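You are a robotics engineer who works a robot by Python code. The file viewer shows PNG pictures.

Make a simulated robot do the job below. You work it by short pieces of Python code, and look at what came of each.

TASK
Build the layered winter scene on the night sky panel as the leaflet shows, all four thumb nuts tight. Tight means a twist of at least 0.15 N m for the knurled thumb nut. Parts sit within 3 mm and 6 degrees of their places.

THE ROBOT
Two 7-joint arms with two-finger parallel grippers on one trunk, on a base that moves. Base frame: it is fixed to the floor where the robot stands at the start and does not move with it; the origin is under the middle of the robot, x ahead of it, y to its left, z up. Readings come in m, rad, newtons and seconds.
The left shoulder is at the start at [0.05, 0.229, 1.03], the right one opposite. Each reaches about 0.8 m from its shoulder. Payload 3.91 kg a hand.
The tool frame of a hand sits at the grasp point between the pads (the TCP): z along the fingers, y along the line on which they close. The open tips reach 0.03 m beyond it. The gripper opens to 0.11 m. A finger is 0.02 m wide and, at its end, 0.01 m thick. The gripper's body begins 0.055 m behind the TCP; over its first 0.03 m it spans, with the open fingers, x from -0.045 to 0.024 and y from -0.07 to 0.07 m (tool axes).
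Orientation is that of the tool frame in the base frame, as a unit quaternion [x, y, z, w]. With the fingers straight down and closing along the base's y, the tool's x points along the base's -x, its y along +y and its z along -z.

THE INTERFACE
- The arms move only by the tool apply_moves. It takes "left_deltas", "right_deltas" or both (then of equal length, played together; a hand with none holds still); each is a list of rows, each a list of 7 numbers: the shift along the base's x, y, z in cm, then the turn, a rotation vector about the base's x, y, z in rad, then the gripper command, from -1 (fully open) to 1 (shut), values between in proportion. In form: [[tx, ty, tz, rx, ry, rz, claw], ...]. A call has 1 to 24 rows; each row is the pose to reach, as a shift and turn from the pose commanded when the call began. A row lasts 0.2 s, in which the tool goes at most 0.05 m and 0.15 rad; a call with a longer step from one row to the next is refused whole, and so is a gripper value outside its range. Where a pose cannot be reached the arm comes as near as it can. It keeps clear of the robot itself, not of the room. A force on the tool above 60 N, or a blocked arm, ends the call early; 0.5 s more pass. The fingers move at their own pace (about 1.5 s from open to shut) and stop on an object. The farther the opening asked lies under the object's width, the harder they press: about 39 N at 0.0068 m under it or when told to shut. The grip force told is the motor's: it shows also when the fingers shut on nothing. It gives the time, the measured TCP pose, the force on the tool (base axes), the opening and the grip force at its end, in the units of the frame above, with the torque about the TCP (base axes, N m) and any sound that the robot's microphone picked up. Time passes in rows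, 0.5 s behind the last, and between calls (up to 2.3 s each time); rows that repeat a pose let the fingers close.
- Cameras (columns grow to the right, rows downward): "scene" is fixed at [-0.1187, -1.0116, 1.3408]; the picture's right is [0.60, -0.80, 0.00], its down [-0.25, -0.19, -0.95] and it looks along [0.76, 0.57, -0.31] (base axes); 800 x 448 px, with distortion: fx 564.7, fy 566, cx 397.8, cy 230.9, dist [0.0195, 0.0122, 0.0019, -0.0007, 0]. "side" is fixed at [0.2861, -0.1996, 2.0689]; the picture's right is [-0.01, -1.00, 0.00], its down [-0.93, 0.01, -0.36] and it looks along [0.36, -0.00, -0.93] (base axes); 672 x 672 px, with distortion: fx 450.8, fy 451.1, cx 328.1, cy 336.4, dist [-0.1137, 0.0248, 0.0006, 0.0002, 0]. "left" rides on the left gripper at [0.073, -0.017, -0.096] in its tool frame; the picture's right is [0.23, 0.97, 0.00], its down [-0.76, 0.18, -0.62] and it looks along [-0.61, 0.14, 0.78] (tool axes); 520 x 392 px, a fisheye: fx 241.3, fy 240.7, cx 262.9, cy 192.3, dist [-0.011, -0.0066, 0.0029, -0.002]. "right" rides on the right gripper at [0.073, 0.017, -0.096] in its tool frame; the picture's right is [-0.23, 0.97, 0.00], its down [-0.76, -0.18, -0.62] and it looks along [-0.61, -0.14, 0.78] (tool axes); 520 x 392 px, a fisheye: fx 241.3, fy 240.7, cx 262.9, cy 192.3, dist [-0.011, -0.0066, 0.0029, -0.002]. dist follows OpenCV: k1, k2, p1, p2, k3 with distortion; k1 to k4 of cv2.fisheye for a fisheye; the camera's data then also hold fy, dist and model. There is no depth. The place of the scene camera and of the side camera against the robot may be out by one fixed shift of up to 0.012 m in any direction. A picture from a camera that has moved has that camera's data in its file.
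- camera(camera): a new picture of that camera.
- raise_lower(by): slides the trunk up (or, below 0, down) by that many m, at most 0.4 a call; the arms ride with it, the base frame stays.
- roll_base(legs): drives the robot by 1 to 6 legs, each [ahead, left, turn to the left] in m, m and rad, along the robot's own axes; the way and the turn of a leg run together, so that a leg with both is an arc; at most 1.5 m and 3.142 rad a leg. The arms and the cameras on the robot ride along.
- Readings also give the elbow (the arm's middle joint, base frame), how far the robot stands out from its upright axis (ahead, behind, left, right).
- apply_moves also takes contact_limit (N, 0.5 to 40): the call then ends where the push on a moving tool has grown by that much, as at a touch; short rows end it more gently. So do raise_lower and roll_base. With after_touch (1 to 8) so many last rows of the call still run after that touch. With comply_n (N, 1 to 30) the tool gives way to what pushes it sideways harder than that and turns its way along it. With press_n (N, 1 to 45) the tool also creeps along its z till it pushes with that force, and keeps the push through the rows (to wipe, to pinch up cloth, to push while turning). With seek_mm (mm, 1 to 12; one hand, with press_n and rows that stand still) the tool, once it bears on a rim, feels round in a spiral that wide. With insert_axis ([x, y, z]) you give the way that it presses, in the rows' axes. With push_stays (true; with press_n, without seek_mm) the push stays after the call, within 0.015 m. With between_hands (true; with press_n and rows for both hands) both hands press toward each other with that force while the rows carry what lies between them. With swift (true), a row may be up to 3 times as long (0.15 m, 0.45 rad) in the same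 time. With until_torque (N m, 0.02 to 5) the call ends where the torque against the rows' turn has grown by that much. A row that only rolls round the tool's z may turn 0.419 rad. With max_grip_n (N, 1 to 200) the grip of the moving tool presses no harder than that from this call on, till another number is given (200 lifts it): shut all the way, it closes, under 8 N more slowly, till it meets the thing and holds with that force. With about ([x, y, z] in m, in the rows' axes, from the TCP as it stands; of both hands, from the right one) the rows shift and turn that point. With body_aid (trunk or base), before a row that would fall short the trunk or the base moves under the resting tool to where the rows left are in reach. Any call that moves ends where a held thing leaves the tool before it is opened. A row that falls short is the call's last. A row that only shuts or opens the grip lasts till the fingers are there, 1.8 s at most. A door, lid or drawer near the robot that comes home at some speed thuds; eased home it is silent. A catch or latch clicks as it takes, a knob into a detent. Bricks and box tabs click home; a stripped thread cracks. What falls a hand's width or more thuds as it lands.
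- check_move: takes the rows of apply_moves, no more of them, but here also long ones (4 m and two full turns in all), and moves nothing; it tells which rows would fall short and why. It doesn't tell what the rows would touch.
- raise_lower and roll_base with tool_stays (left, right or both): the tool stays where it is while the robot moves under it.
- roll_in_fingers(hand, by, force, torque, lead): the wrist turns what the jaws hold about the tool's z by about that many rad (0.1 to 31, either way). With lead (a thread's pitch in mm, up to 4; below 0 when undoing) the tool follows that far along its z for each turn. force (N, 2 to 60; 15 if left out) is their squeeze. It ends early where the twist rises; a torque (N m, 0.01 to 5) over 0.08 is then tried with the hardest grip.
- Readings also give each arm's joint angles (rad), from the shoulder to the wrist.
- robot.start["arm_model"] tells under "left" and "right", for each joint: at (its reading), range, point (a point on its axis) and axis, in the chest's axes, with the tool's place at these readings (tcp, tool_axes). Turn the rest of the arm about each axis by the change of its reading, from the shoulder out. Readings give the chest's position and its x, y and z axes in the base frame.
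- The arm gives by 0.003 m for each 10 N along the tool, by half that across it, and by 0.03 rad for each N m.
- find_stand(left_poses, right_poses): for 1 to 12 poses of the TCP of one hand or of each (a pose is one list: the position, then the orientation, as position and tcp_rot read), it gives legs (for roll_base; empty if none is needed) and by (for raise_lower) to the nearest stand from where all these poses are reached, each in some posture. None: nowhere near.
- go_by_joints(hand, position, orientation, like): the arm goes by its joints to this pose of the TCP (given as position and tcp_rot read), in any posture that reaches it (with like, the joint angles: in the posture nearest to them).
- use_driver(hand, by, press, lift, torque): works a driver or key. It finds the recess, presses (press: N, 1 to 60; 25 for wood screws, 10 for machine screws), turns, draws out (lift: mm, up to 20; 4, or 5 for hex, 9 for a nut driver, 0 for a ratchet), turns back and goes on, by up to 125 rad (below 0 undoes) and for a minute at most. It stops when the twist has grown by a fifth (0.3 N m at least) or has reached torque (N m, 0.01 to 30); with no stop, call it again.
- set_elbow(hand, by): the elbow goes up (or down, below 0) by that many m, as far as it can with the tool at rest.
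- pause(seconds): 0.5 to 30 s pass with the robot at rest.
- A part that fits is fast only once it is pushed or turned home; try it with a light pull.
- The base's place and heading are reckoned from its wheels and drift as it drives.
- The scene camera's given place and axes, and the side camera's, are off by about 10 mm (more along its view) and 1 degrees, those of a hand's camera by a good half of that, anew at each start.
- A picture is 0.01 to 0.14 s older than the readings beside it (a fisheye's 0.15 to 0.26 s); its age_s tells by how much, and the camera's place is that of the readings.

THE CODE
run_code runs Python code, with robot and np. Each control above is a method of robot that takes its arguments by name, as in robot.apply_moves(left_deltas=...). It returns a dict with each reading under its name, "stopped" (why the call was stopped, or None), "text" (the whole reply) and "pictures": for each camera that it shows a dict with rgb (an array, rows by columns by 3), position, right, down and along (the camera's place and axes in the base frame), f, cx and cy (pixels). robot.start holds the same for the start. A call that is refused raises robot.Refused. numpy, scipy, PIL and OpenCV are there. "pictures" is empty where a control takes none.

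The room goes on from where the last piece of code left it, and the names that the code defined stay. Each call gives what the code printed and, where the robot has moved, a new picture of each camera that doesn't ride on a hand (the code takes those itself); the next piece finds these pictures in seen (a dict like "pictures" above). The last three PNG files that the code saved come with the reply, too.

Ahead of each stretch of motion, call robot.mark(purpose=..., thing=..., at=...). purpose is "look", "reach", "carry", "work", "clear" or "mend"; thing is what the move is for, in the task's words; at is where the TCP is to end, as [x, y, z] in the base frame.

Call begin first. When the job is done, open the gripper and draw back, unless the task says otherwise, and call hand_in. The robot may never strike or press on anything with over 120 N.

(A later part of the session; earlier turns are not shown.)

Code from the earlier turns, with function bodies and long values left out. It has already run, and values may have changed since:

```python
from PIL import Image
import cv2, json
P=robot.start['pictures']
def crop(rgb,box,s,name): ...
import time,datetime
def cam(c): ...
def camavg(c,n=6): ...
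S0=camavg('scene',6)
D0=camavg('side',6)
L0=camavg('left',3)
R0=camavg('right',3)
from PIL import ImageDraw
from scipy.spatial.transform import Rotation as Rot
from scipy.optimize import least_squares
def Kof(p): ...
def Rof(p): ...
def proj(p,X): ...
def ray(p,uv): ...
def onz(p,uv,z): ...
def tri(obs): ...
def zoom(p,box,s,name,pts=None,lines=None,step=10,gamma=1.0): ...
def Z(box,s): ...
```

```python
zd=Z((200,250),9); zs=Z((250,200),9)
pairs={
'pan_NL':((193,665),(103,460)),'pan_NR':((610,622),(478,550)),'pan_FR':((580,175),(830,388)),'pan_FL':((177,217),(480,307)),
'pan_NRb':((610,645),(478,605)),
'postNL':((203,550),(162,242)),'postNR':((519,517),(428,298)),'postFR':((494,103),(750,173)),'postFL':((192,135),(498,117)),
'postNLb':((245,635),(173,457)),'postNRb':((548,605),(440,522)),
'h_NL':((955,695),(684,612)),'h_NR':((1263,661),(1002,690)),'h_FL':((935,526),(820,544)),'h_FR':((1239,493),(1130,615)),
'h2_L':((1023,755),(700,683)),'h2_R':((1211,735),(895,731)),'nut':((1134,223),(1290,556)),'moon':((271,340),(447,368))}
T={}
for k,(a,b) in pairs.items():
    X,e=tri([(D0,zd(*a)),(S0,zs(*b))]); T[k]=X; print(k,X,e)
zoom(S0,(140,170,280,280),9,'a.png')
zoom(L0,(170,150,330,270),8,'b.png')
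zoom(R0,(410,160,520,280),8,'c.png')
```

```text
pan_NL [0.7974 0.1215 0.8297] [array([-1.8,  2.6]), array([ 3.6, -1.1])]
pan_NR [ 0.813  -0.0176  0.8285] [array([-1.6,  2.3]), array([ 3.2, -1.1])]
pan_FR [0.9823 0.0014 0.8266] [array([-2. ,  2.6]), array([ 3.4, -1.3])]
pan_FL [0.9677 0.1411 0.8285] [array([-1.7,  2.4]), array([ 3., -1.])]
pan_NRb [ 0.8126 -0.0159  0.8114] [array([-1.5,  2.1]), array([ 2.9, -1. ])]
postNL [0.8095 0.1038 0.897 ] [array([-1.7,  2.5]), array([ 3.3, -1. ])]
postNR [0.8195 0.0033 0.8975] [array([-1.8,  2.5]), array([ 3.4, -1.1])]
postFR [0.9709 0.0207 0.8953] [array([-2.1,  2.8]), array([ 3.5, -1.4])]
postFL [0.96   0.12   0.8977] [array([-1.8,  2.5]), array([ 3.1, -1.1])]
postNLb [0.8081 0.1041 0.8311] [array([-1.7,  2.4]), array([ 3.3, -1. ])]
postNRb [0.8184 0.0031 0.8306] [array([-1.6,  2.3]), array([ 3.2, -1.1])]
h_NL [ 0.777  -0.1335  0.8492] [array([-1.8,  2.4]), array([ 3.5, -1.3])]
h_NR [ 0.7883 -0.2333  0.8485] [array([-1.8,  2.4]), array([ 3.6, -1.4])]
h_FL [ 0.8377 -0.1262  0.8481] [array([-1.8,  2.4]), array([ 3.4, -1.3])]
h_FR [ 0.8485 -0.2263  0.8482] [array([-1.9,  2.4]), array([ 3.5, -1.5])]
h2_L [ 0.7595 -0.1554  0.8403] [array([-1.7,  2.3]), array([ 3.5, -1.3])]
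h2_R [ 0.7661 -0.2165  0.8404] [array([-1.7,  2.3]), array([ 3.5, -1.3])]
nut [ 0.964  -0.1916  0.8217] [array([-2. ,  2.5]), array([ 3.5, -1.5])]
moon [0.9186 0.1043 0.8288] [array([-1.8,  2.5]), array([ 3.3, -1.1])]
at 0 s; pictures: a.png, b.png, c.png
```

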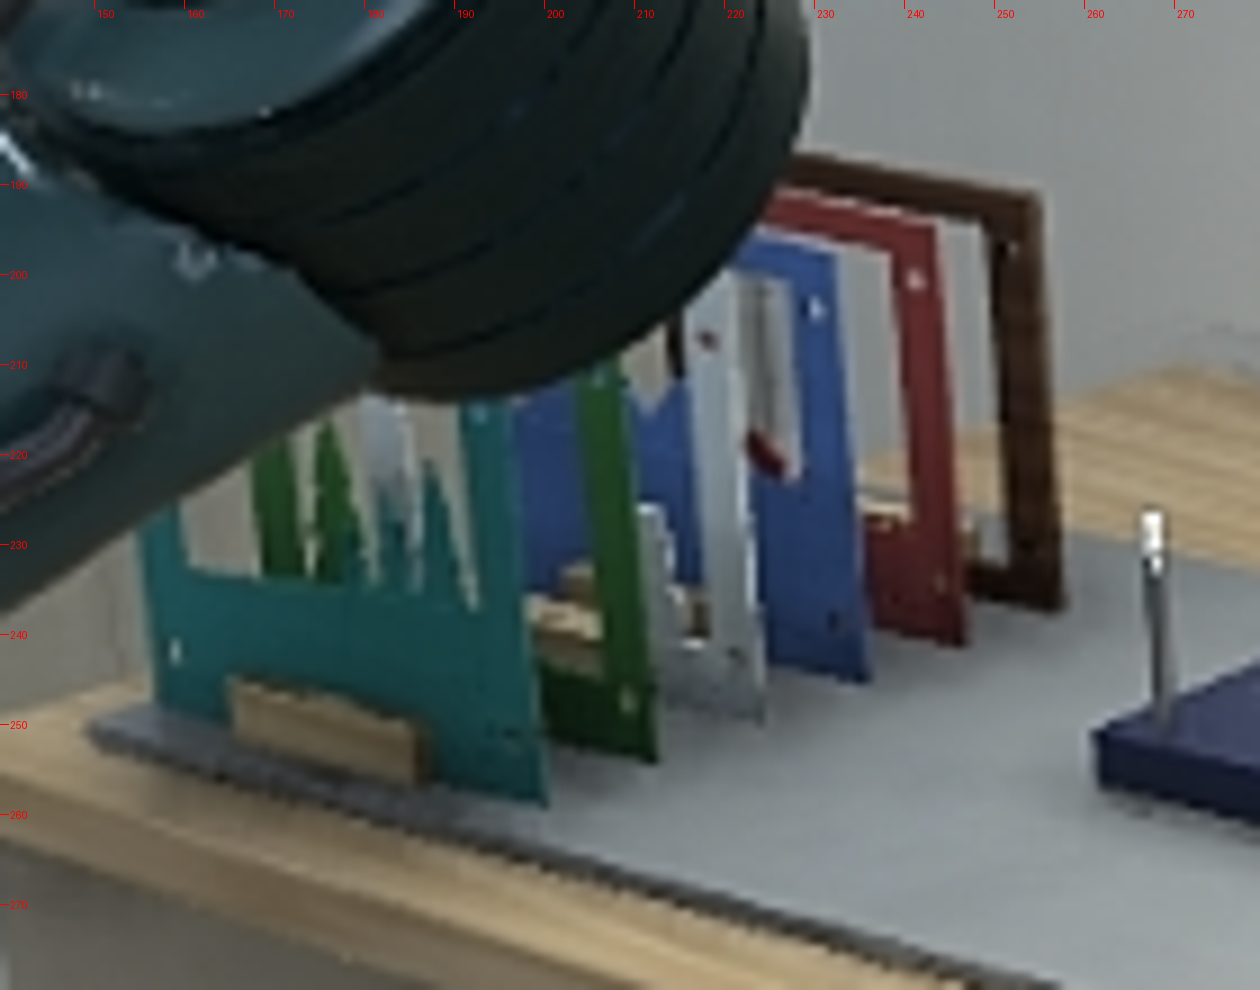

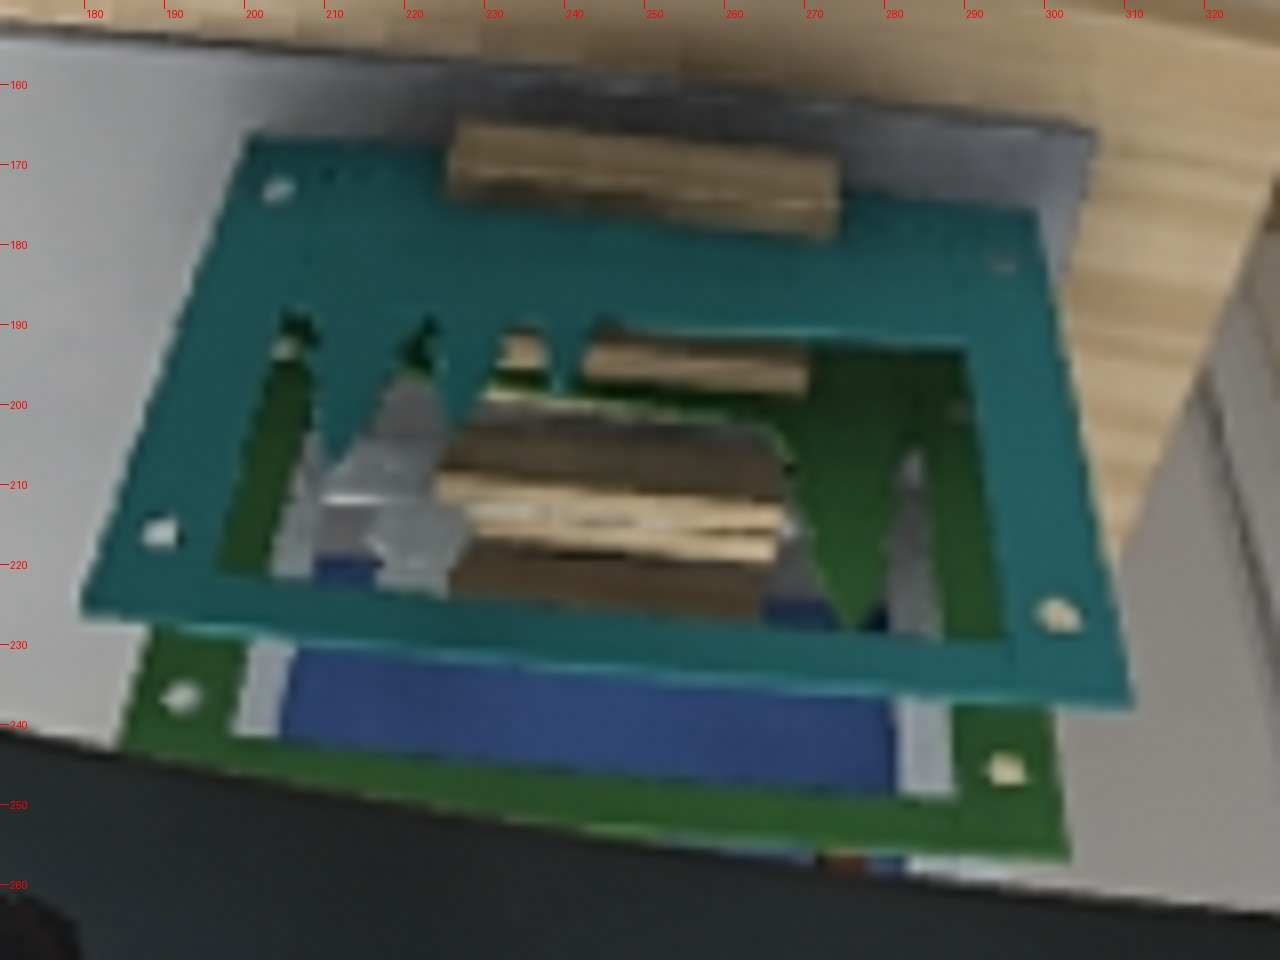

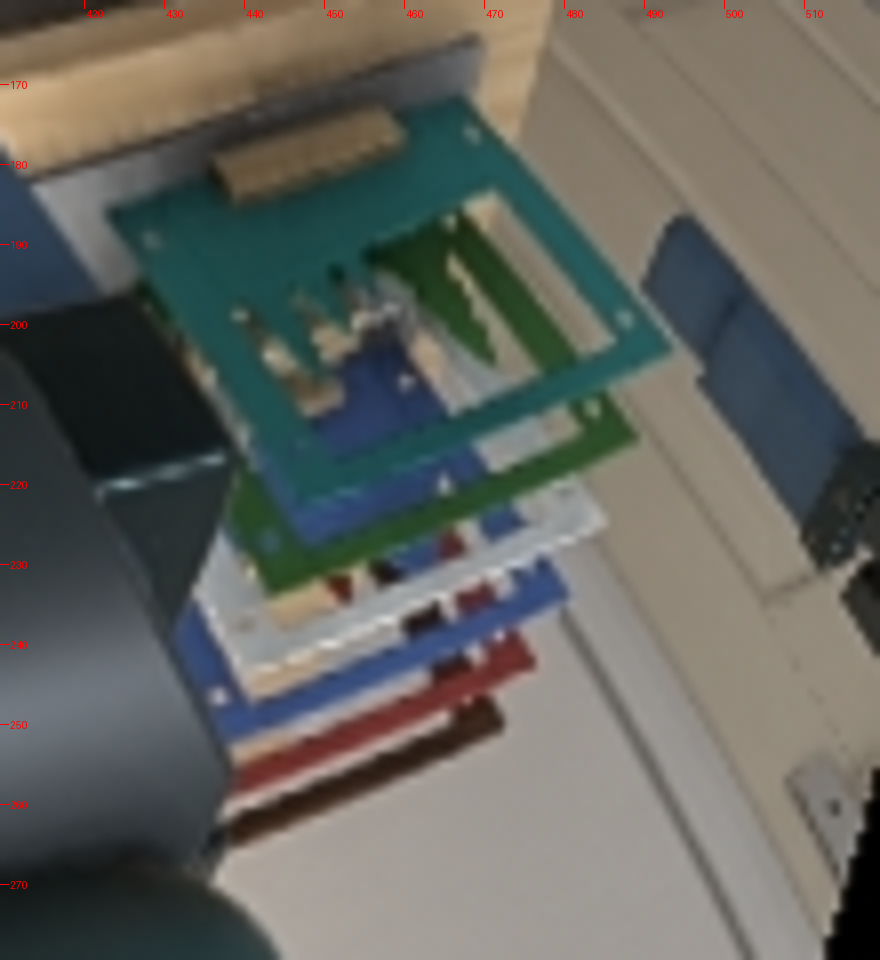

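```python
zc=Z((95,265),9); za=Z((140,170),9); zb=Z((170,150),8); zr=Z((410,160),8)
pts={
'teal_BR':[(D0,zc(775,857)),(S0,za(548,806)),(L0,zb(250,133)),(R0,zr(105,212))],
'teal_BL':[(D0,zc(268,912)),(S0,za(157,710)),(L0,zb(1035,210)),(R0,zr(463,95))],
'teal_TR':[(D0,zc(635,722)),(L0,zb(80,610)),(R0,zr(290,515))],
'teal_TL':[(D0,zc(85,783)),(L0,zb(1135,707)),(R0,zr(675,350))],
'teal_hTL':[(D0,zc(143,799)),(L0,zb(1058,614)),(R0,zr(625,318))],
'teal_hTR':[(D0,zc(622,745)),(L0,zb(160,533)),(S0,za(480,413))],
'teal_hBR':[(D0,zc(727,843)),(L0,zb(278,189)),(R0,zr(151,239))],
'teal_hBL':[(S0,za(175,651)),(L0,zb(1002,263)),(R0,zr(472,134))],
'green_TL':[(D0,zc(93,652)),(L0,zb(1070,860)),(R0,zr(638,436))],
'white_TL':[(D0,zc(98,518)),(R0,zr(606,520))],
'blue_TL':[(D0,zc(108,400)),(R0,zr(570,597))],
'red_TL':[(D0,zc(115,273)),(R0,zr(537,662))],
'brown_TL':[(D0,zc(122,152)),(R0,zr(505,727))],
'green_BR':[(D0,zc(775,742)),(S0,za(660,764))],
'blue_BR':[(D0,zc(777,508)),(S0,za(870,683))],
'red_BR':[(D0,zc(777,393)),(S0,za(968,647))],
'brown_BR':[(D0,zc(777,285)),(S0,za(1062,612))],
'brown_TR':[(D0,zc(645,90)),(S0,za(1036,197))],
'mat_NL':[(D0,zc(245,978)),(S0,za(85,733)),(L0,zb(1097,130)),(R0,zr(482,38))],
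}
for k,o in pts.items():
    X,e=tri(o); print(k,X,np.array(e).ravel())
for n,uv,z in [('tabNL',(108,387),.806),('tabNR',(620,354),.806),('tabFL',(128,228),.806),('wheelL',(230,521),.12),('wheelR',(312,521),.12),('plinthL',(187,422),0),('plinthR',(520,403),0)]:
    print(n,onz(D0,uv,z))
zoom(D0,(100,340,460,672),3.5,'a.png',step=20)
zoom(S0,(0,0,260,260),5,'b.png',step=20,gamma=.7)
```

```text
teal_BR [0.6831 0.2334 0.8075] [0.1 5.3 2.1 1.7 2.2 1.9 0.8 4.6]
teal_BL [0.666  0.4061 0.805 ] [-0.2  5.1  2.6  1.6  2.5  2.1  0.4  3.8]
teal_TR [0.6926 0.2332 0.9372] [ 1.5  2.6  4.8  0.4 -0.6  3.3]
teal_TL [0.6772 0.413  0.9326] [-0.9  2.1  2.7 -0.7 -1.9  2.9]
teal_hTL [0.6784 0.4027 0.9118] [-0.4  2.3  3.5 -0.1 -1.9  2.9]
teal_hTR [0.6842 0.2423 0.9309] [ 0.1  3.7  2.3  3.8  2.9 -0.6]
teal_hBR [0.6911 0.2455 0.8126] [ 1.2  3.8  4.5  1.4 -1.2  3.9]
teal_hBL [0.6558 0.3875 0.8316] [-0.3  1.4  0.  -2.4  0.9  2.5]
green_TL [0.7204 0.4172 0.9327] [-0.7  1.9  2.8 -1.7 -1.7  3.2]
white_TL [0.7692 0.4319 0.9252] [-2.1  1.6 -1.7  1.5]
blue_TL [0.8105 0.4341 0.9265] [-1.7  1.2 -1.4  1.1]
red_TL [0.8571 0.442  0.9233] [-1.8  1.2 -1.4  1. ]
brown_TL [0.9016 0.4471 0.9235] [-1.7  1.  -1.3  0.9]
green_BR [0.7314 0.2422 0.8111] [-1.5  2.3  3.1 -0.8]
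blue_BR [0.8153 0.2511 0.8114] [-1.6  2.4  3.1 -0.8]
red_BR [0.8582 0.2565 0.8106] [-1.7  2.5  3.2 -0.9]
brown_BR [0.8999 0.2614 0.8101] [-1.7  2.4  3.1 -0.9]
brown_TR [0.9019 0.2618 0.9487] [-1.7  2.4  2.9 -0.8]
mat_NL [0.6448 0.4129 0.8015] [-0.3  5.   2.2  1.9  1.9  2.   0.5  4. ]
tabNL [[0.6164 0.4483 0.806 ]]
tabNR [[ 0.7036 -1.1083  0.806 ]]
tabFL [[1.1731 0.4755 0.806 ]]
wheelL [[0.2297 0.202  0.12  ]]
wheelR [[ 0.2303 -0.1335  0.12  ]]
plinthL [[0.6597 0.4527 0.    ]]
plinthR [[ 0.7318 -1.1161  0.    ]]
at 0 s; pictures: a.png, b.png
```

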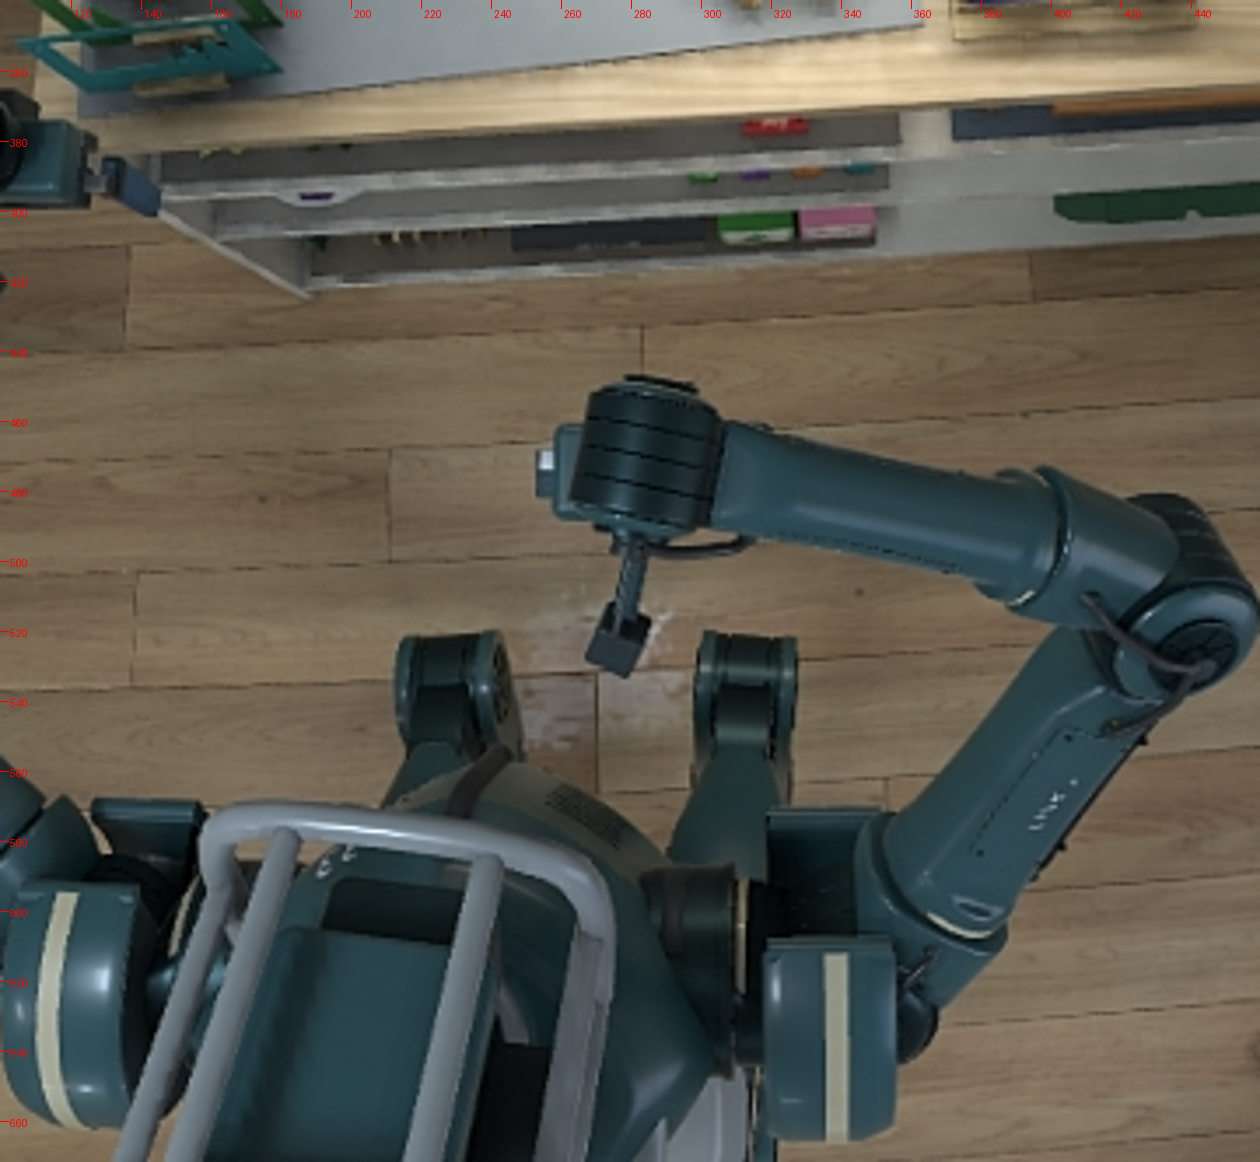

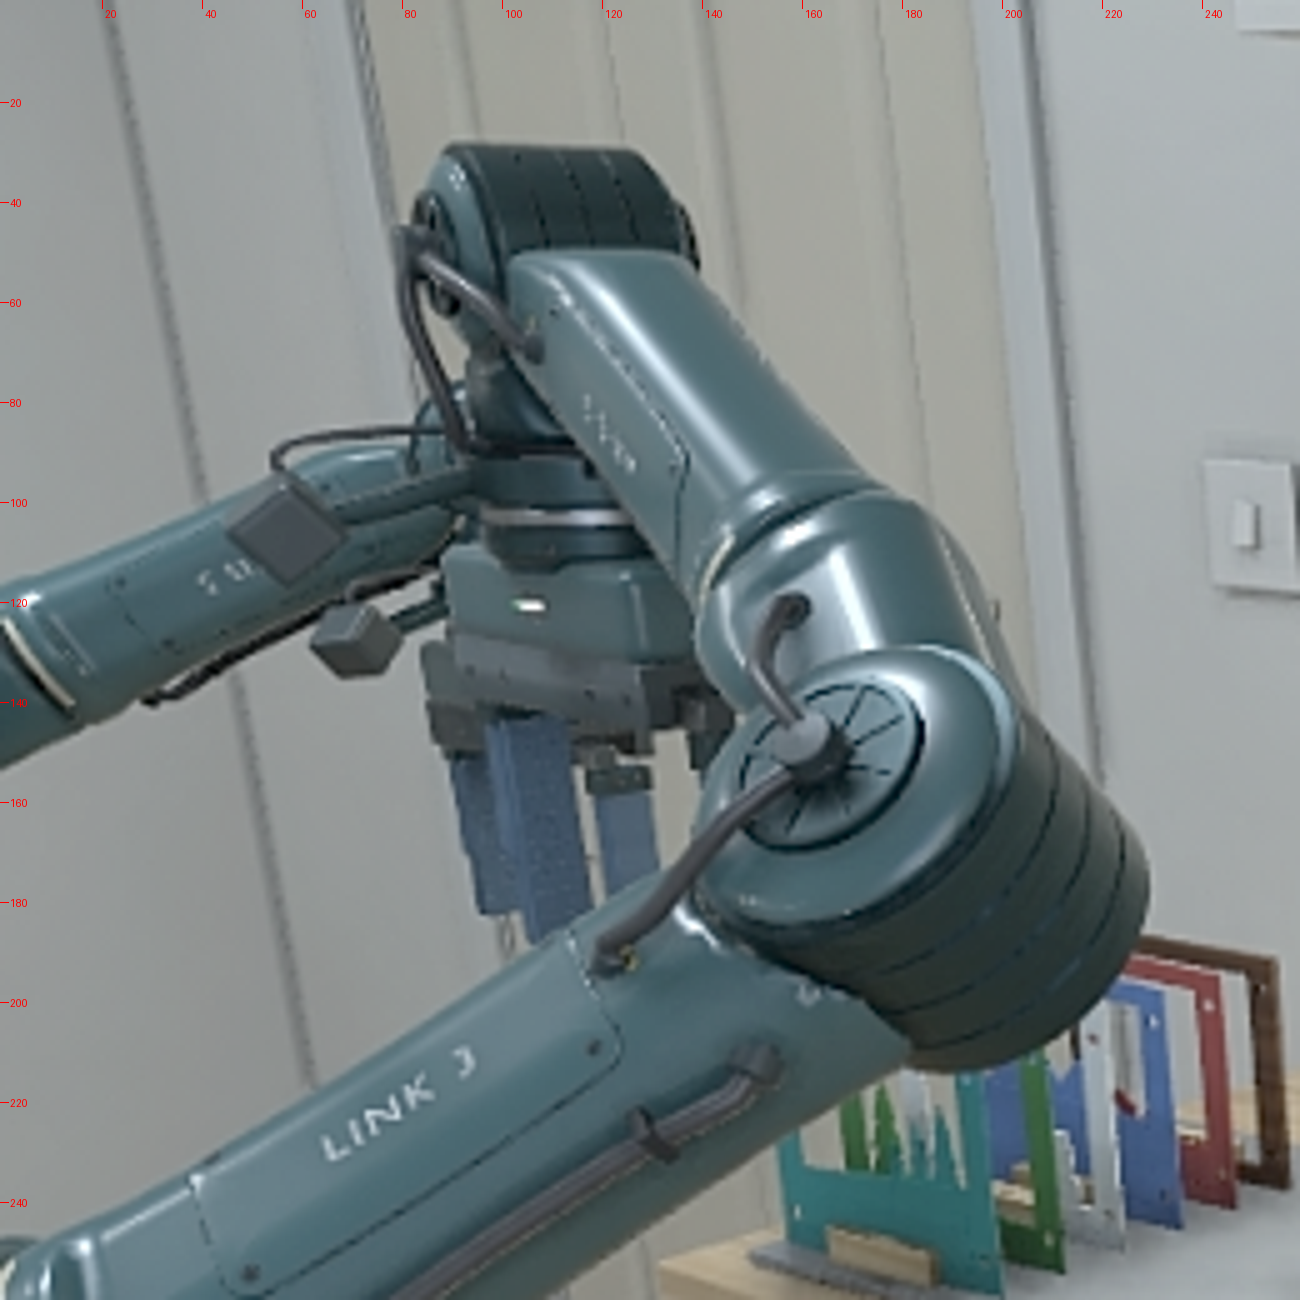

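```python
# joint adjustment of the four start pictures
allp=dict(pts)
for k,(a,b) in pairs.items(): allp[k]=[(D0,zd(*a)),(S0,zs(*b))]
cams0=[D0,S0,L0,R0]; sig=[(.010,.017),(.010,.017),(.004,.007),(.004,.007)]
def shifted(p,d):
    q=dict(p); R=Rot.from_rotvec(d[3:]).as_matrix()@Rof(p); q['right'],q['down'],q['along']=R.T; q['position']=p['position']+d[:3]; return q
names=list(allp); X0=np.array([tri(allp[k])[0] for k in names])
def res(v):
    cs=[shifted(c,v[6*i:6*i+6]) for i,c in enumerate(cams0)]; X=v[24:].reshape(-1,3); r=[]
    for k,x in zip(names,X):
        for p,uv in allp[k]:
            i=[j for j,c in enumerate(cams0) if c is p][0]; r+=list((proj(cs[i],x)[0]-uv)/.4)
    for i in range(4): r+=list(v[6*i:6*i+3]/sig[i][0]*1.7)+list(v[6*i+3:6*i+6]/sig[i][1]*1.7)
    zz=[X[names.index(k)][2] for k in ['teal_BR','teal_BL','green_BR','blue_BR','red_BR','brown_BR','pan_NRb']]
    r+=list((zz-np.mean(zz))/.001)
    return np.array(r)
sol=least_squares(res,np.r_[np.zeros(24),X0.ravel()],loss='soft_l1')
print(sol.x[:24].reshape(4,6)); W0=dict(zip(names,sol.x[24:].reshape(-1,3)))
for k in names: print(k,W0[k])
dD,dS=sol.x[:6],sol.x[6:12]
D0c=shifted(D0,dD); S0c=shifted(S0,dS)
zm=W0['teal_BR'][2]
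for n,uv,z in [('tabNL',(108,387),zm-.004),('tabNR',(620,354),zm-.004),('kneeL',(230,521),.5),('kneeR',(312,521),.5),('plinthL',(187,422),0),('plinthR',(520,403),0)]:
    print(n,onz(D0c,uv,z))
print(tri([(D0c,(230,531)),(R0,(334,0))]),tri([(D0c,(312,521)),(R0,(246,21))]))
```

```text
[[ 0.0014  0.0005 -0.0032 -0.0019  0.0154  0.0039]
 [-0.0038 -0.0046  0.002  -0.0005 -0.0008  0.0001]
 [-0.0006 -0.0011 -0.0012  0.0007  0.0011  0.0001]
 [ 0.0009  0.0019  0.0015  0.0014 -0.014  -0.0002]]
teal_BR [0.6736 0.2295 0.815 ]
teal_BL [0.6543 0.3963 0.8157]
teal_TR [0.6767 0.2292 0.9497]
teal_TL [0.6547 0.3959 0.9535]
teal_hTL [0.6558 0.3857 0.934 ]
teal_hTR [0.673  0.2388 0.9331]
teal_hBR [0.6738 0.2394 0.8316]
teal_hBL [0.6557 0.3863 0.8357]
green_TL [0.6962 0.4002 0.9531]
white_TL [0.7388 0.4054 0.9533]
blue_TL [0.7774 0.4071 0.9557]
red_TL [0.8213 0.414  0.9533]
brown_TL [0.863  0.4185 0.9543]
green_BR [0.7144 0.2327 0.8156]
blue_BR [0.7971 0.2412 0.8157]
red_BR [0.8389 0.2461 0.8154]
brown_BR [0.8798 0.2505 0.8153]
brown_TR [0.8831 0.2515 0.9522]
mat_NL [0.6337 0.4033 0.8123]
pan_NL [0.7799 0.1132 0.8338]
pan_NR [ 0.7961 -0.0245  0.8322]
pan_FR [ 0.9626 -0.006   0.8302]
pan_FL [0.9475 0.1319 0.8327]
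pan_NRb [ 0.7956 -0.0229  0.8154]
postNL [0.7927 0.0959 0.9005]
postNR [ 0.8029 -0.0034  0.9005]
postFR [0.952  0.0134 0.8982]
postFL [0.9407 0.1114 0.901 ]
postNLb [0.7907 0.0959 0.8352]
postNRb [ 0.8013 -0.004   0.8344]
h_NL [ 0.7613 -0.1391  0.8523]
h_NR [ 0.7728 -0.2381  0.8514]
h_FL [ 0.8211 -0.1319  0.8512]
h_FR [ 0.8322 -0.2311  0.851 ]
h2_L [ 0.744  -0.1608  0.8435]
h2_R [ 0.7506 -0.2214  0.8434]
nut [ 0.9455 -0.1969  0.8247]
moon [0.8994 0.0959 0.8329]
tabNL [[0.5923 0.4404 0.811 ]]
tabNR [[ 0.685  -1.0995  0.811 ]]
kneeL [[0.2168 0.1204 0.5   ]]
kneeR [[ 0.2183 -0.1491  0.5   ]]
plinthL [[0.625  0.4476 0.    ]]
plinthR [[ 0.7033 -1.1142  0.    ]]
(array([0.1828, 0.1302, 0.4455]), [array([-0.1, -0.3]), array([-0.1, -0.2])]) (array([ 0.2164, -0.1493,  0.5187]), [array([-0.2,  0.9]), array([0.1, 0.9])])
at 0 s; pictures: none, as the robot has not moved
```

```python
AM=robot.start['arm_model']
def rod(a,t):
    K=np.array([[0,-a[2],a[1]],[a[2],0,-a[0]],[-a[1],a[0],0]]); return np.eye(3)+np.sin(t)*K+(1-np.cos(t))*K@K
MOD={}
for h in AM:
    m=AM[h]; ax=np.array(m['axis']); ax/=np.linalg.norm(ax,axis=1)[:,None]
    Rt=np.array(m['tool_axes']).T; u,s,vt=np.linalg.svd(Rt)
    MOD[h]=dict(at=np.array(m['at']),rng=np.array(m['range']),pt=np.array(m['point']),ax=ax,tcp=np.array(m['tcp']),R=u@vt)
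def fk(h,q):
    m=MOD[h]; R=np.eye(3); t=np.zeros(3); P=[];A=[]
    for i in range(7):
        p=R@m['pt'][i]+t; a=R@m['ax'][i]; P.append(p);A.append(a)
        Ri=rod(a,q[i]-m['at'][i]); R=Ri@R; t=Ri@(t-p)+p
    return R@m['tcp']+t,R@m['R'],np.array(P),np.array(A)
def rv(R): return cv2.Rodrigues(R)[0].ravel()
def ik(h,p,R,q0,it=60,center=0.0,marg=0.03):
    m=MOD[h]; q=np.array(q0,float); lo=m['rng'][:,0]+marg; hi=m['rng'][:,1]-marg
    for k in range(it):
        x,Rx,Pj,A=fk(h,q); e=np.r_[p-x,0.3*rv(R@Rx.T)]
        if np.linalg.norm(e)<1e-4 and (center==0 or k>25): break
        J=np.r_[np.cross(A,x-Pj).T,0.3*A.T]
        w=np.ones(7)
        for rep in range(2):
            Jw=J*w; Jp=Jw.T@np.linalg.inv(Jw@Jw.T+1e-4*np.eye(6)); dq=Jp@e
            if center and k<25:
                g=-(np.exp((q-hi)/.25)-np.exp((lo-q)/.25))*center; dq=dq+(np.eye(7)-Jp@Jw)@(g*w)
            bad=((q+dq>hi)|(q+dq<lo))&(w>0)
            if not bad.any(): break
            w[bad]=0
        n=np.abs(dq).max(); 
        if n>.3: dq*=.3/n
        q=np.clip(q+dq,lo,hi)
    x,Rx,Pj,A=fk(h,q); return q,np.linalg.norm(np.r_[p-x,0.3*rv(R@Rx.T)]),Pj
def Rz(t): return rod(np.array([0,0,1.]),t)
ez=np.array([0,0,1.])
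def frame(x,z):
    x=np.array(x,float); z=np.array(z,float); z/=np.linalg.norm(z); x=x-z*(x@z); x/=np.linalg.norm(x); return np.array([x,np.cross(z,x),z]).T
psi=np.radians(6.5); ex=Rz(psi)@[1,0,0]; ey=Rz(psi)@[0,1,0]
PC=np.array([0.872,0.054,0.833])
def keyposes(a):
    L=[];Rr=[]
    zt=-ey*np.cos(a)-ez*np.sin(a); xt=ez*np.cos(a)-ey*np.sin(a)
    for n in ['teal_TL','brown_TL']:
        g=W0[n].copy(); g[2]=0.884; g=g-ey*0.012-zt*0.03
        L.append((n,g,frame(xt,zt))); L.append((n+'up',g+[0,0,.16],frame(xt,zt)))
    zt=ex*np.cos(a)-ey*np.sin(a); xt=ey*np.cos(a)+ex*np.sin(a)
    g=PC-ex*0.073-zt*0.03; g[2]=0.89; L.append(('place',g,frame(xt,zt)))
    for n,c,xt in [('spY',[.767,-.189,.875],ey),('spY',[.827,-.18,.85],ey),('spX',[.80,-.215,.865],-ex),('spX',[.795,-.155,.865],-ex),('plN',PC-ex*.075+[0,0,.10],ey),('plF',PC+ex*.075+[0,0,.10],ey),('plF',PC+ex*.075+[0,0,.03],ey),('nutFL',PC+ex*.075+ey*.05+[0,0,.11],ey),('nutp',[.96,-.235,.85],-ex)]:
        Rr.append((n,np.array(c),frame(xt,-ez)))
    return L,Rr
def toch(st,p,R):
    Rb=Rz(st[2]); return Rb.T@(p-np.array([st[0],st[1],st[3]])),Rb.T@R
for st in [(0.33,0.08,0.05,1.10),(0.33,0.12,0.05,1.10),(0.34,0.10,0.05,1.17)]:
    print(st)
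    for a in [0.5]:
        L,Rr=keyposes(a)
        for h,PP in [('left',L),('right',Rr)]:
            for n,p,R in PP:
                pc,Rc=toch(st,p,R); wr=pc-Rc[:,2]*.19; d=np.linalg.norm(wr-MOD[h]['pt'][1])
                q,e,Pj=ik(h,pc,Rc,MOD[h]['at'],center=.3)
                print(' ',h,n,round(d,3),q.round(2),round(e,4),(Rz(st[2])@Pj[3]+[st[0],st[1],st[3]]).round(2))
```

```text
(0.33, 0.08, 0.05, 1.1)
  left teal_TL 0.391 [ 1.18  1.62 -1.56  1.89 -0.5   1.1  -1.75] 0.0 [0.36 0.62 1.1 ]
  left teal_TLup 0.378 [ 1.66  1.67 -1.49  1.94 -0.51  1.36 -1.26] 0.0 [0.34 0.62 1.1 ]
  left brown_TL 0.565 [ 1.26  0.93 -1.4   0.91 -0.59  1.45 -1.7 ] 0.0 [0.55 0.56 1.04]
  left brown_TLup 0.556 [ 1.64  0.98 -1.51  0.98 -0.54  1.57 -1.43] 0.0 [0.55 0.57 1.11]
  left place 0.359 [ 2.12 -0.37 -2.54  1.26 -1.93  0.78 -2.65] 0.2918 [0.63 0.2  1.24]
  right spY 0.38 [ 1.68  1.1  -1.82  1.93 -1.58  1.41 -0.8 ] 0.0 [ 0.56 -0.4   1.11]
  right spY 0.441 [ 1.61  0.93 -1.81  1.66 -1.57  1.36 -0.9 ] 0.0 [ 0.6  -0.37  1.1 ]
  right spX 0.417 [ 1.58  1.08 -1.73  1.77 -1.6   1.43 -2.51] 0.0 [ 0.57 -0.4   1.1 ]
  right spX 0.406 [ 1.6   0.95 -1.75  1.82 -1.59  1.41 -2.34] 0.0 [ 0.6  -0.38  1.1 ]
  right plN 0.45 [ 1.84  0.38 -1.84  1.62 -1.33  1.39 -0.45] 0.0 [ 0.68 -0.23  1.17]
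  right plF 0.594 [ 1.68 -0.01 -1.78  0.62 -1.34  1.54 -1.02] 0.0 [ 0.7  -0.11  1.13]
  right plF 0.595 [ 1.54 -0.02 -1.75  0.6  -1.43  1.45 -1.02] 0.0 [ 0.7  -0.1   1.09]
  right nutFL 0.608 [ 1.66 -0.23 -1.75  0.34 -1.36  1.59 -1.08] 0.0 [ 0.68 -0.04  1.12]
  right nutp 0.579 [ 1.49  0.63 -1.62  0.87 -1.57  1.44 -2.94] 0.0092 [ 0.66 -0.3   1.08]
(0.33, 0.12, 0.05, 1.1)
  left teal_TL 0.365 [ 1.17  1.59 -1.55  1.99 -0.54  0.98 -1.67] 0.0 [0.37 0.66 1.09]
  left teal_TLup 0.351 [ 1.65  1.64 -1.48  2.05 -0.53  1.24 -1.19] 0.0 [0.35 0.66 1.1 ]
  left brown_TL 0.546 [ 1.24  0.94 -1.38  1.06 -0.61  1.34 -1.62] 0.0 [0.55 0.6  1.04]
  left brown_TLup 0.537 [ 1.61  0.98 -1.47  1.13 -0.56  1.45 -1.35] 0.0 [0.54 0.61 1.11]
  left place 0.381 [ 2.64 -0.37 -2.54  1.26 -1.93  0.26 -1.86] 0.4677 [0.53 0.24 1.34]
  right spY 0.386 [ 1.67  1.19 -1.8   1.91 -1.58  1.43 -0.92] 0.0 [ 0.54 -0.38  1.11]
  right spY 0.446 [ 1.6   1.01 -1.8   1.64 -1.57  1.37 -1.01] 0.0 [ 0.59 -0.35  1.1 ]
  right spX 0.425 [ 1.57  1.15 -1.71  1.73 -1.59  1.43 -2.62] 0.0 [ 0.55 -0.37  1.1 ]
  right spX 0.409 [ 1.59  1.05 -1.73  1.81 -1.6   1.42 -2.45] 0.0 [ 0.58 -0.36  1.1 ]
  right plN 0.434 [ 1.84  0.5  -1.85  1.69 -1.35  1.4  -0.49] 0.0 [ 0.67 -0.22  1.17]
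  right plF 0.581 [ 1.7   0.12 -1.8   0.77 -1.33  1.52 -1.01] 0.0 [ 0.7  -0.11  1.13]
  right plF 0.582 [ 1.56  0.12 -1.77  0.75 -1.43  1.43 -1.01] 0.0 [ 0.7  -0.11  1.09]
  right nutFL 0.592 [ 1.7  -0.02 -1.79  0.63 -1.32  1.55 -0.99] 0.0 [ 0.7  -0.06  1.14]
  right nutp 0.586 [ 2.39  0.84 -2.54  1.55 -1.55  0.77 -2.06] 0.3175 [ 0.56 -0.32  1.25]
(0.34, 0.1, 0.05, 1.17)
  left teal_TL 0.397 [ 1.02  1.53 -1.61  1.86 -0.46  0.95 -1.93] 0.0 [0.39 0.64 1.15]
  left teal_TLup 0.354 [ 1.44  1.71 -1.52  2.04 -0.53  1.19 -1.45] 0.0 [0.34 0.64 1.17]
  left brown_TL 0.565 [ 1.12  0.89 -1.38  0.91 -0.59  1.36 -1.8 ] 0.0 [0.56 0.57 1.08]
  left brown_TLup 0.536 [ 1.43  1.03 -1.41  1.14 -0.59  1.43 -1.48] 0.0 [0.54 0.59 1.15]
  left place 0.408 [ 1.97 -0.37 -2.25  1.26 -1.93  1.2  -2.67] 0.3225 [0.65 0.22 1.27]
  right spY 0.386 [ 1.48  1.13 -1.8   1.91 -1.72  1.29 -0.84] 0.0 [ 0.56 -0.39  1.15]
  right spY 0.448 [ 1.43  0.95 -1.79  1.63 -1.68  1.24 -0.94] 0.0 [ 0.61 -0.36  1.14]
  right spX 0.424 [ 1.41  1.11 -1.73  1.74 -1.7   1.29 -2.55] 0.0 [ 0.57 -0.39  1.14]
  right spX 0.411 [ 1.42  0.99 -1.75  1.8  -1.72  1.3  -2.37] 0.0 [ 0.6  -0.37  1.14]
  right plN 0.434 [ 1.68  0.44 -1.85  1.69 -1.5   1.33 -0.41] 0.0 [ 0.69 -0.23  1.19]
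  right plF 0.579 [ 1.57  0.1  -1.78  0.79 -1.43  1.42 -0.95] 0.0 [ 0.71 -0.12  1.16]
  right plF 0.589 [ 1.42  0.05 -1.75  0.68 -1.52  1.34 -1.  ] 0.0 [ 0.71 -0.11  1.12]
  right nutFL 0.591 [ 1.57 -0.05 -1.76  0.65 -1.42  1.45 -0.94] 0.0 [ 0.71 -0.08  1.17]
  right nutp 0.584 [ 1.41  0.75 -1.71  1.   -1.63  1.27 -2.8 ] 0.0552 [ 0.65 -0.31  1.13]
at 0 s; pictures: none, as the robot has not moved
```

```python
for i in range(3):
    r=robot.camera(camera='left'); print([k for k in r if k not in('text','pictures')]) if i==0 else None
    print(r['pictures']['left']['position'],r['pictures']['left']['along'],r.get('left_position'))
print(r['text'])
print('shelf',tri([(D0c,(67,127)),(S0c,(247,6))]), tri([(D0c,(44,157)),(S0c,(249,105))]))
def slerp(R0,R1,t): return R0@Rot.from_rotvec(t*rv(R0.T@R1)).as_matrix()
def grasp_frames(a,opt):
    zt=-ey*np.cos(a)-ez*np.sin(a); xt=(ez*np.cos(a)-ey*np.sin(a))*opt; Rg=frame(xt,zt)
    zt=ex*np.cos(a)-ey*np.sin(a); xt=(ey*np.cos(a)+ex*np.sin(a))*opt; return Rg,frame(xt,zt)
st=(0.35,0.10,0.06,1.12)
def wld(st,p): return Rz(st[2])@p+[st[0],st[1],st[3]]
for opt in (1,-1):
  for a in (0.25,0.55):
    Rg,Rp=grasp_frames(a,opt)
    g=W0['blue_TL'].copy(); g[2]=.884; g=g-ey*.018-Rg[:,2]*.03
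    pl=PC-ex*.067-Rp[:,2]*.03; pl[2]=.89
    p0=np.array(robot.start['left_position']); Rs=Rot.from_quat(robot.start['left_tcp_rot']).as_matrix(); p0=Rz(st[2])@(p0-[0,0,1.03])+[st[0],st[1],st[3]]
    way=[(p0,Rz(st[2])@Rs),(g-Rg[:,2]*.06,Rg),(g,Rg),(g+[0,0,.16],Rg),(np.array([.74,.26,1.07]),slerp(Rg,Rp,.7)),(pl+[0,0,.06],Rp),(pl,Rp)]
    q=MOD['left']['at']; print(opt,a)
    for (pa,Ra),(pb,Rb) in zip(way,way[1:]):
        em=0
        for t in np.linspace(0,1,9)[1:]:
            q,e,Pj=ik('left',*toch(st,pa+(pb-pa)*t,slerp(Ra,Rb,t)),q,center=.05); em=max(em,e)
        print('  ',q.round(2),round(em,4),wld(st,Pj[3]).round(2),wld(st,Pj[5]).round(2))
```

```text
['stopped', 'taken']
[0.444  0.284  1.1523] [ 0.6072  0.1424 -0.7818] None
[0.444  0.284  1.1523] [ 0.6072  0.1424 -0.7818] None
[0.444  0.284  1.1523] [ 0.6072  0.1424 -0.7818] None
taken
shelf (array([0.9411, 0.2929, 1.4462]), [array([ 0.1, -0.1]), array([-0.1,  0. ])]) (array([1.1404, 0.5654, 1.1556]), [array([-0.4,  0.5]), array([ 0.5, -0.1])])
1 0.25
   [ 1.29  1.25 -1.75  1.26 -0.15  1.41 -2.  ] 0.0 [0.48 0.63 1.08] [0.75 0.66 0.95]
   [ 1.13  1.21 -1.57  1.4  -0.21  1.23 -1.95] 0.0 [0.48 0.62 1.07] [0.76 0.6  0.94]
   [ 1.36  1.34 -1.38  1.58 -0.3   1.29 -1.52] 0.0 [0.46 0.63 1.1 ] [0.76 0.6  1.1 ]
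   [ 0.    0.65 -0.19  2.47  0.52 -0.41 -1.82] 0.0239 [0.39 0.52 0.87] [0.6  0.36 1.03]
   [ 0.03 -0.12 -0.93  1.99 -1.1  -0.86 -0.73] 0.0215 [0.41 0.28 0.81] [0.59 0.08 0.95]
   [ 0.26  0.09 -1.18  1.85 -1.12 -1.07 -0.33] 0.0 [0.47 0.35 0.82] [0.59 0.08 0.89]
1 0.55
   [ 1.51  1.32 -1.79  1.47 -0.49  1.26 -1.7 ] 0.0 [0.46 0.63 1.11] [0.75 0.63 1.03]
   [ 1.31  1.27 -1.62  1.56 -0.55  1.11 -1.66] 0.0 [0.48 0.63 1.09] [0.76 0.58 1.  ]
   [ 1.55  1.32 -1.42  1.63 -0.61  1.33 -1.26] 0.0 [0.47 0.63 1.12] [0.76 0.58 1.16]
   [ 0.21  1.17 -0.33  2.47  0.84 -0.23 -1.69] 0.0 [0.41 0.62 1.  ] [0.61 0.4  1.07]
   [-0.05 -0.08 -0.73  2.1  -0.43 -0.57 -1.29] 0.0 [0.39 0.29 0.81] [0.61 0.14 0.95]
   [ 0.04  0.11 -0.86  1.97 -0.8  -0.51 -0.73] 0.0 [0.41 0.35 0.81] [0.61 0.14 0.89]
-1 0.25
   [ 0.44  0.26  0.63  2.28 -1.27  1.98 -2.89] 0.317 [0.52 0.43 0.86] [0.6  0.53 1.13]
   [ 0.42  0.2   0.5   2.38 -1.4   1.98 -2.89] 0.3169 [0.52 0.41 0.85] [0.6  0.48 1.13]
   [ 0.73  0.37  0.48  2.15 -1.19  1.98 -2.89] 0.2982 [0.58 0.46 0.92] [0.63 0.53 1.21]
   [-0.04  0.31 -0.03  2.47 -2.26  0.65 -2.37] 0.1775 [0.39 0.42 0.82] [0.6  0.36 1.03]
   [-0.42 -0.37 -0.53  2.01 -2.83  0.06 -2.41] 0.0733 [0.29 0.2  0.85] [0.58 0.13 0.89]
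   [-0.41 -0.37 -0.5   1.86 -2.83 -0.06 -2.4 ] 0.0703 [0.29 0.2  0.85] [0.58 0.11 0.85]
-1 0.55
   [ 0.45  0.44  0.37  2.37 -1.42  1.98 -2.9 ] 0.2948 [0.52 0.48 0.88] [0.61 0.47 1.16]
   [ 0.58  0.52  0.25  2.27 -1.32  1.98 -2.9 ] 0.3156 [0.54 0.5  0.91] [0.64 0.47 1.19]
   [ 0.82  0.55  0.2   2.17 -1.24  1.98 -2.9 ] 0.302 [0.58 0.51 0.96] [0.64 0.48 1.25]
   [ 0.1   0.28  0.14  2.47 -1.93  1.08 -2.46] 0.1679 [0.43 0.42 0.83] [0.61 0.4  1.07]
   [-0.26 -0.29 -0.49  2.09 -2.81  0.43 -2.24] 0.0311 [0.33 0.23 0.83] [0.61 0.16 0.93]
   [-0.33 -0.37 -0.47  1.97 -2.76  0.32 -2.41] 0.0282 [0.32 0.21 0.84] [0.61 0.14 0.89]
at 0 s; pictures: none, as the robot has not moved
```

```python
def getpose(r,h): return np.array(r[h+'_position']),Rot.from_quat(r[h+'_tcp_rot']).as_matrix()
def rows_from(p0,R0,way,g=-1):
    return [list((p-p0)*100)+list(rv(R@R0.T))+[g] for p,R in way]
def asif(st,p,R):
    pc,Rc=toch(st,p,R); return pc+np.array(robot.start['chest position']),Rc
for st in [(0.35,0.10,0.06,1.12),(0.33,0.10,0.12,1.10)]:
  for a in (0.2,0.5):
    Rg,Rp=grasp_frames(a,1); way=[]
    for n in ['brown_TL','teal_TL']:
        g=W0[n].copy(); g[2]=.884; g=g-ey*.018-Rg[:,2]*.03
        pl=PC-ex*.067-Rp[:,2]*.03; pl[2]=.888
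        way+=[(g-Rg[:,2]*.06+[0,0,.1],Rg),(g-Rg[:,2]*.05,Rg),(g,Rg),(g+[0,0,.16],Rg),(np.array([.79,.24,1.05]),slerp(Rg,Rp,.65)),(pl+[0,0,.08],Rp),(pl,Rp),(pl-ex*.035,Rp),(pl-ex*.035+[0,0,.12],Rp),(np.array([.76,.26,1.06]),slerp(Rg,Rp,.65))]
    for sub in (way[:10],way[10:]):
        p0,Rs=getpose(robot.start,'left')
        rr=robot.check_move(left_deltas=rows_from(p0,Rs,[asif(st,*w) for w in sub]))
        print(st,a,rr['text'][:600])
print(rr.keys())
```

```text
(0.35, 0.1, 0.06, 1.12) 0.2 left hand would fall short: row 5, 6, 8, 10 (row 5: joint 3, 5 at its end (1 is at the shoulder); short by 0.039 m and 0.977 rad; another posture of the arm reaches the last pose; with body_aid the robot looks for a place from which the rows are in reach)
(0.35, 0.1, 0.06, 1.12) 0.2 left hand would fall short: row 5, 6, 8, 10 (row 5: joint 4 at its end (1 is at the shoulder); short by 0.068 m and 1.588 rad; another posture of the arm reaches the last pose; with body_aid the robot looks for a place from which the rows are in reach)
(0.35, 0.1, 0.06, 1.12) 0.5 left hand would fall short: row 5, 6, 7, 8, 9, 10 (row 5: joint 5 at its end (1 is at the shoulder); short by 0.05 m and 1.222 rad; another posture of the arm reaches the last pose; with body_aid the robot looks for a place from which the rows are in reach)
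(0.35, 0.1, 0.06, 1.12) 0.5 left hand would fall short: row 5, 6, 7, 8, 9, 10 (row 5: joint 4 at its end (1 is at the shoulder); short by 0.085 m and 2.007 rad; another posture of the arm reaches the last pose; with body_aid the robot looks for a place from which the rows are in reach)
(0.33, 0.1, 0.12, 1.1) 0.2 left hand would fall short: row 5, 6, 8, 10 (row 5: joint 3, 5 at its end (1 is at the shoulder); short by 0.037 m and 0.942 rad; another posture of the arm reaches the last pose; with body_aid the robot looks for a place from which the rows are in reach)
(0.33, 0.1, 0.12, 1.1) 0.2 left hand would fall short: row 5, 6, 8, 10 (row 5: joint 3, 4, 5 at its end (1 is at the shoulder); short by 0.038 m and 0.908 rad; another posture of the arm reaches the last pose; with body_aid the robot looks for a place from which the rows are in reach)
(0.33, 0.1, 0.12, 1.1) 0.5 left hand would fall short: row 5, 6, 7, 8, 9, 10 (row 5: joint 5 at its end (1 is at the shoulder); short by 0.048 m and 1.169 rad; another posture of the arm reaches the last pose; with body_aid the robot looks for a place from which the rows are in reach)
(0.33, 0.1, 0.12, 1.1) 0.5 left hand would fall short: row 5, 6, 7, 8, 9, 10 (row 5: joint 4 at its end (1 is at the shoulder); short by 0.054 m and 1.309 rad; another posture of the arm reaches the last pose; with body_aid the robot looks for a place from which the rows are in reach)
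dict_keys(['stopped', 'text', 'left hand would fall short', 'pictures'])
at 0 s; pictures: scene, side
```

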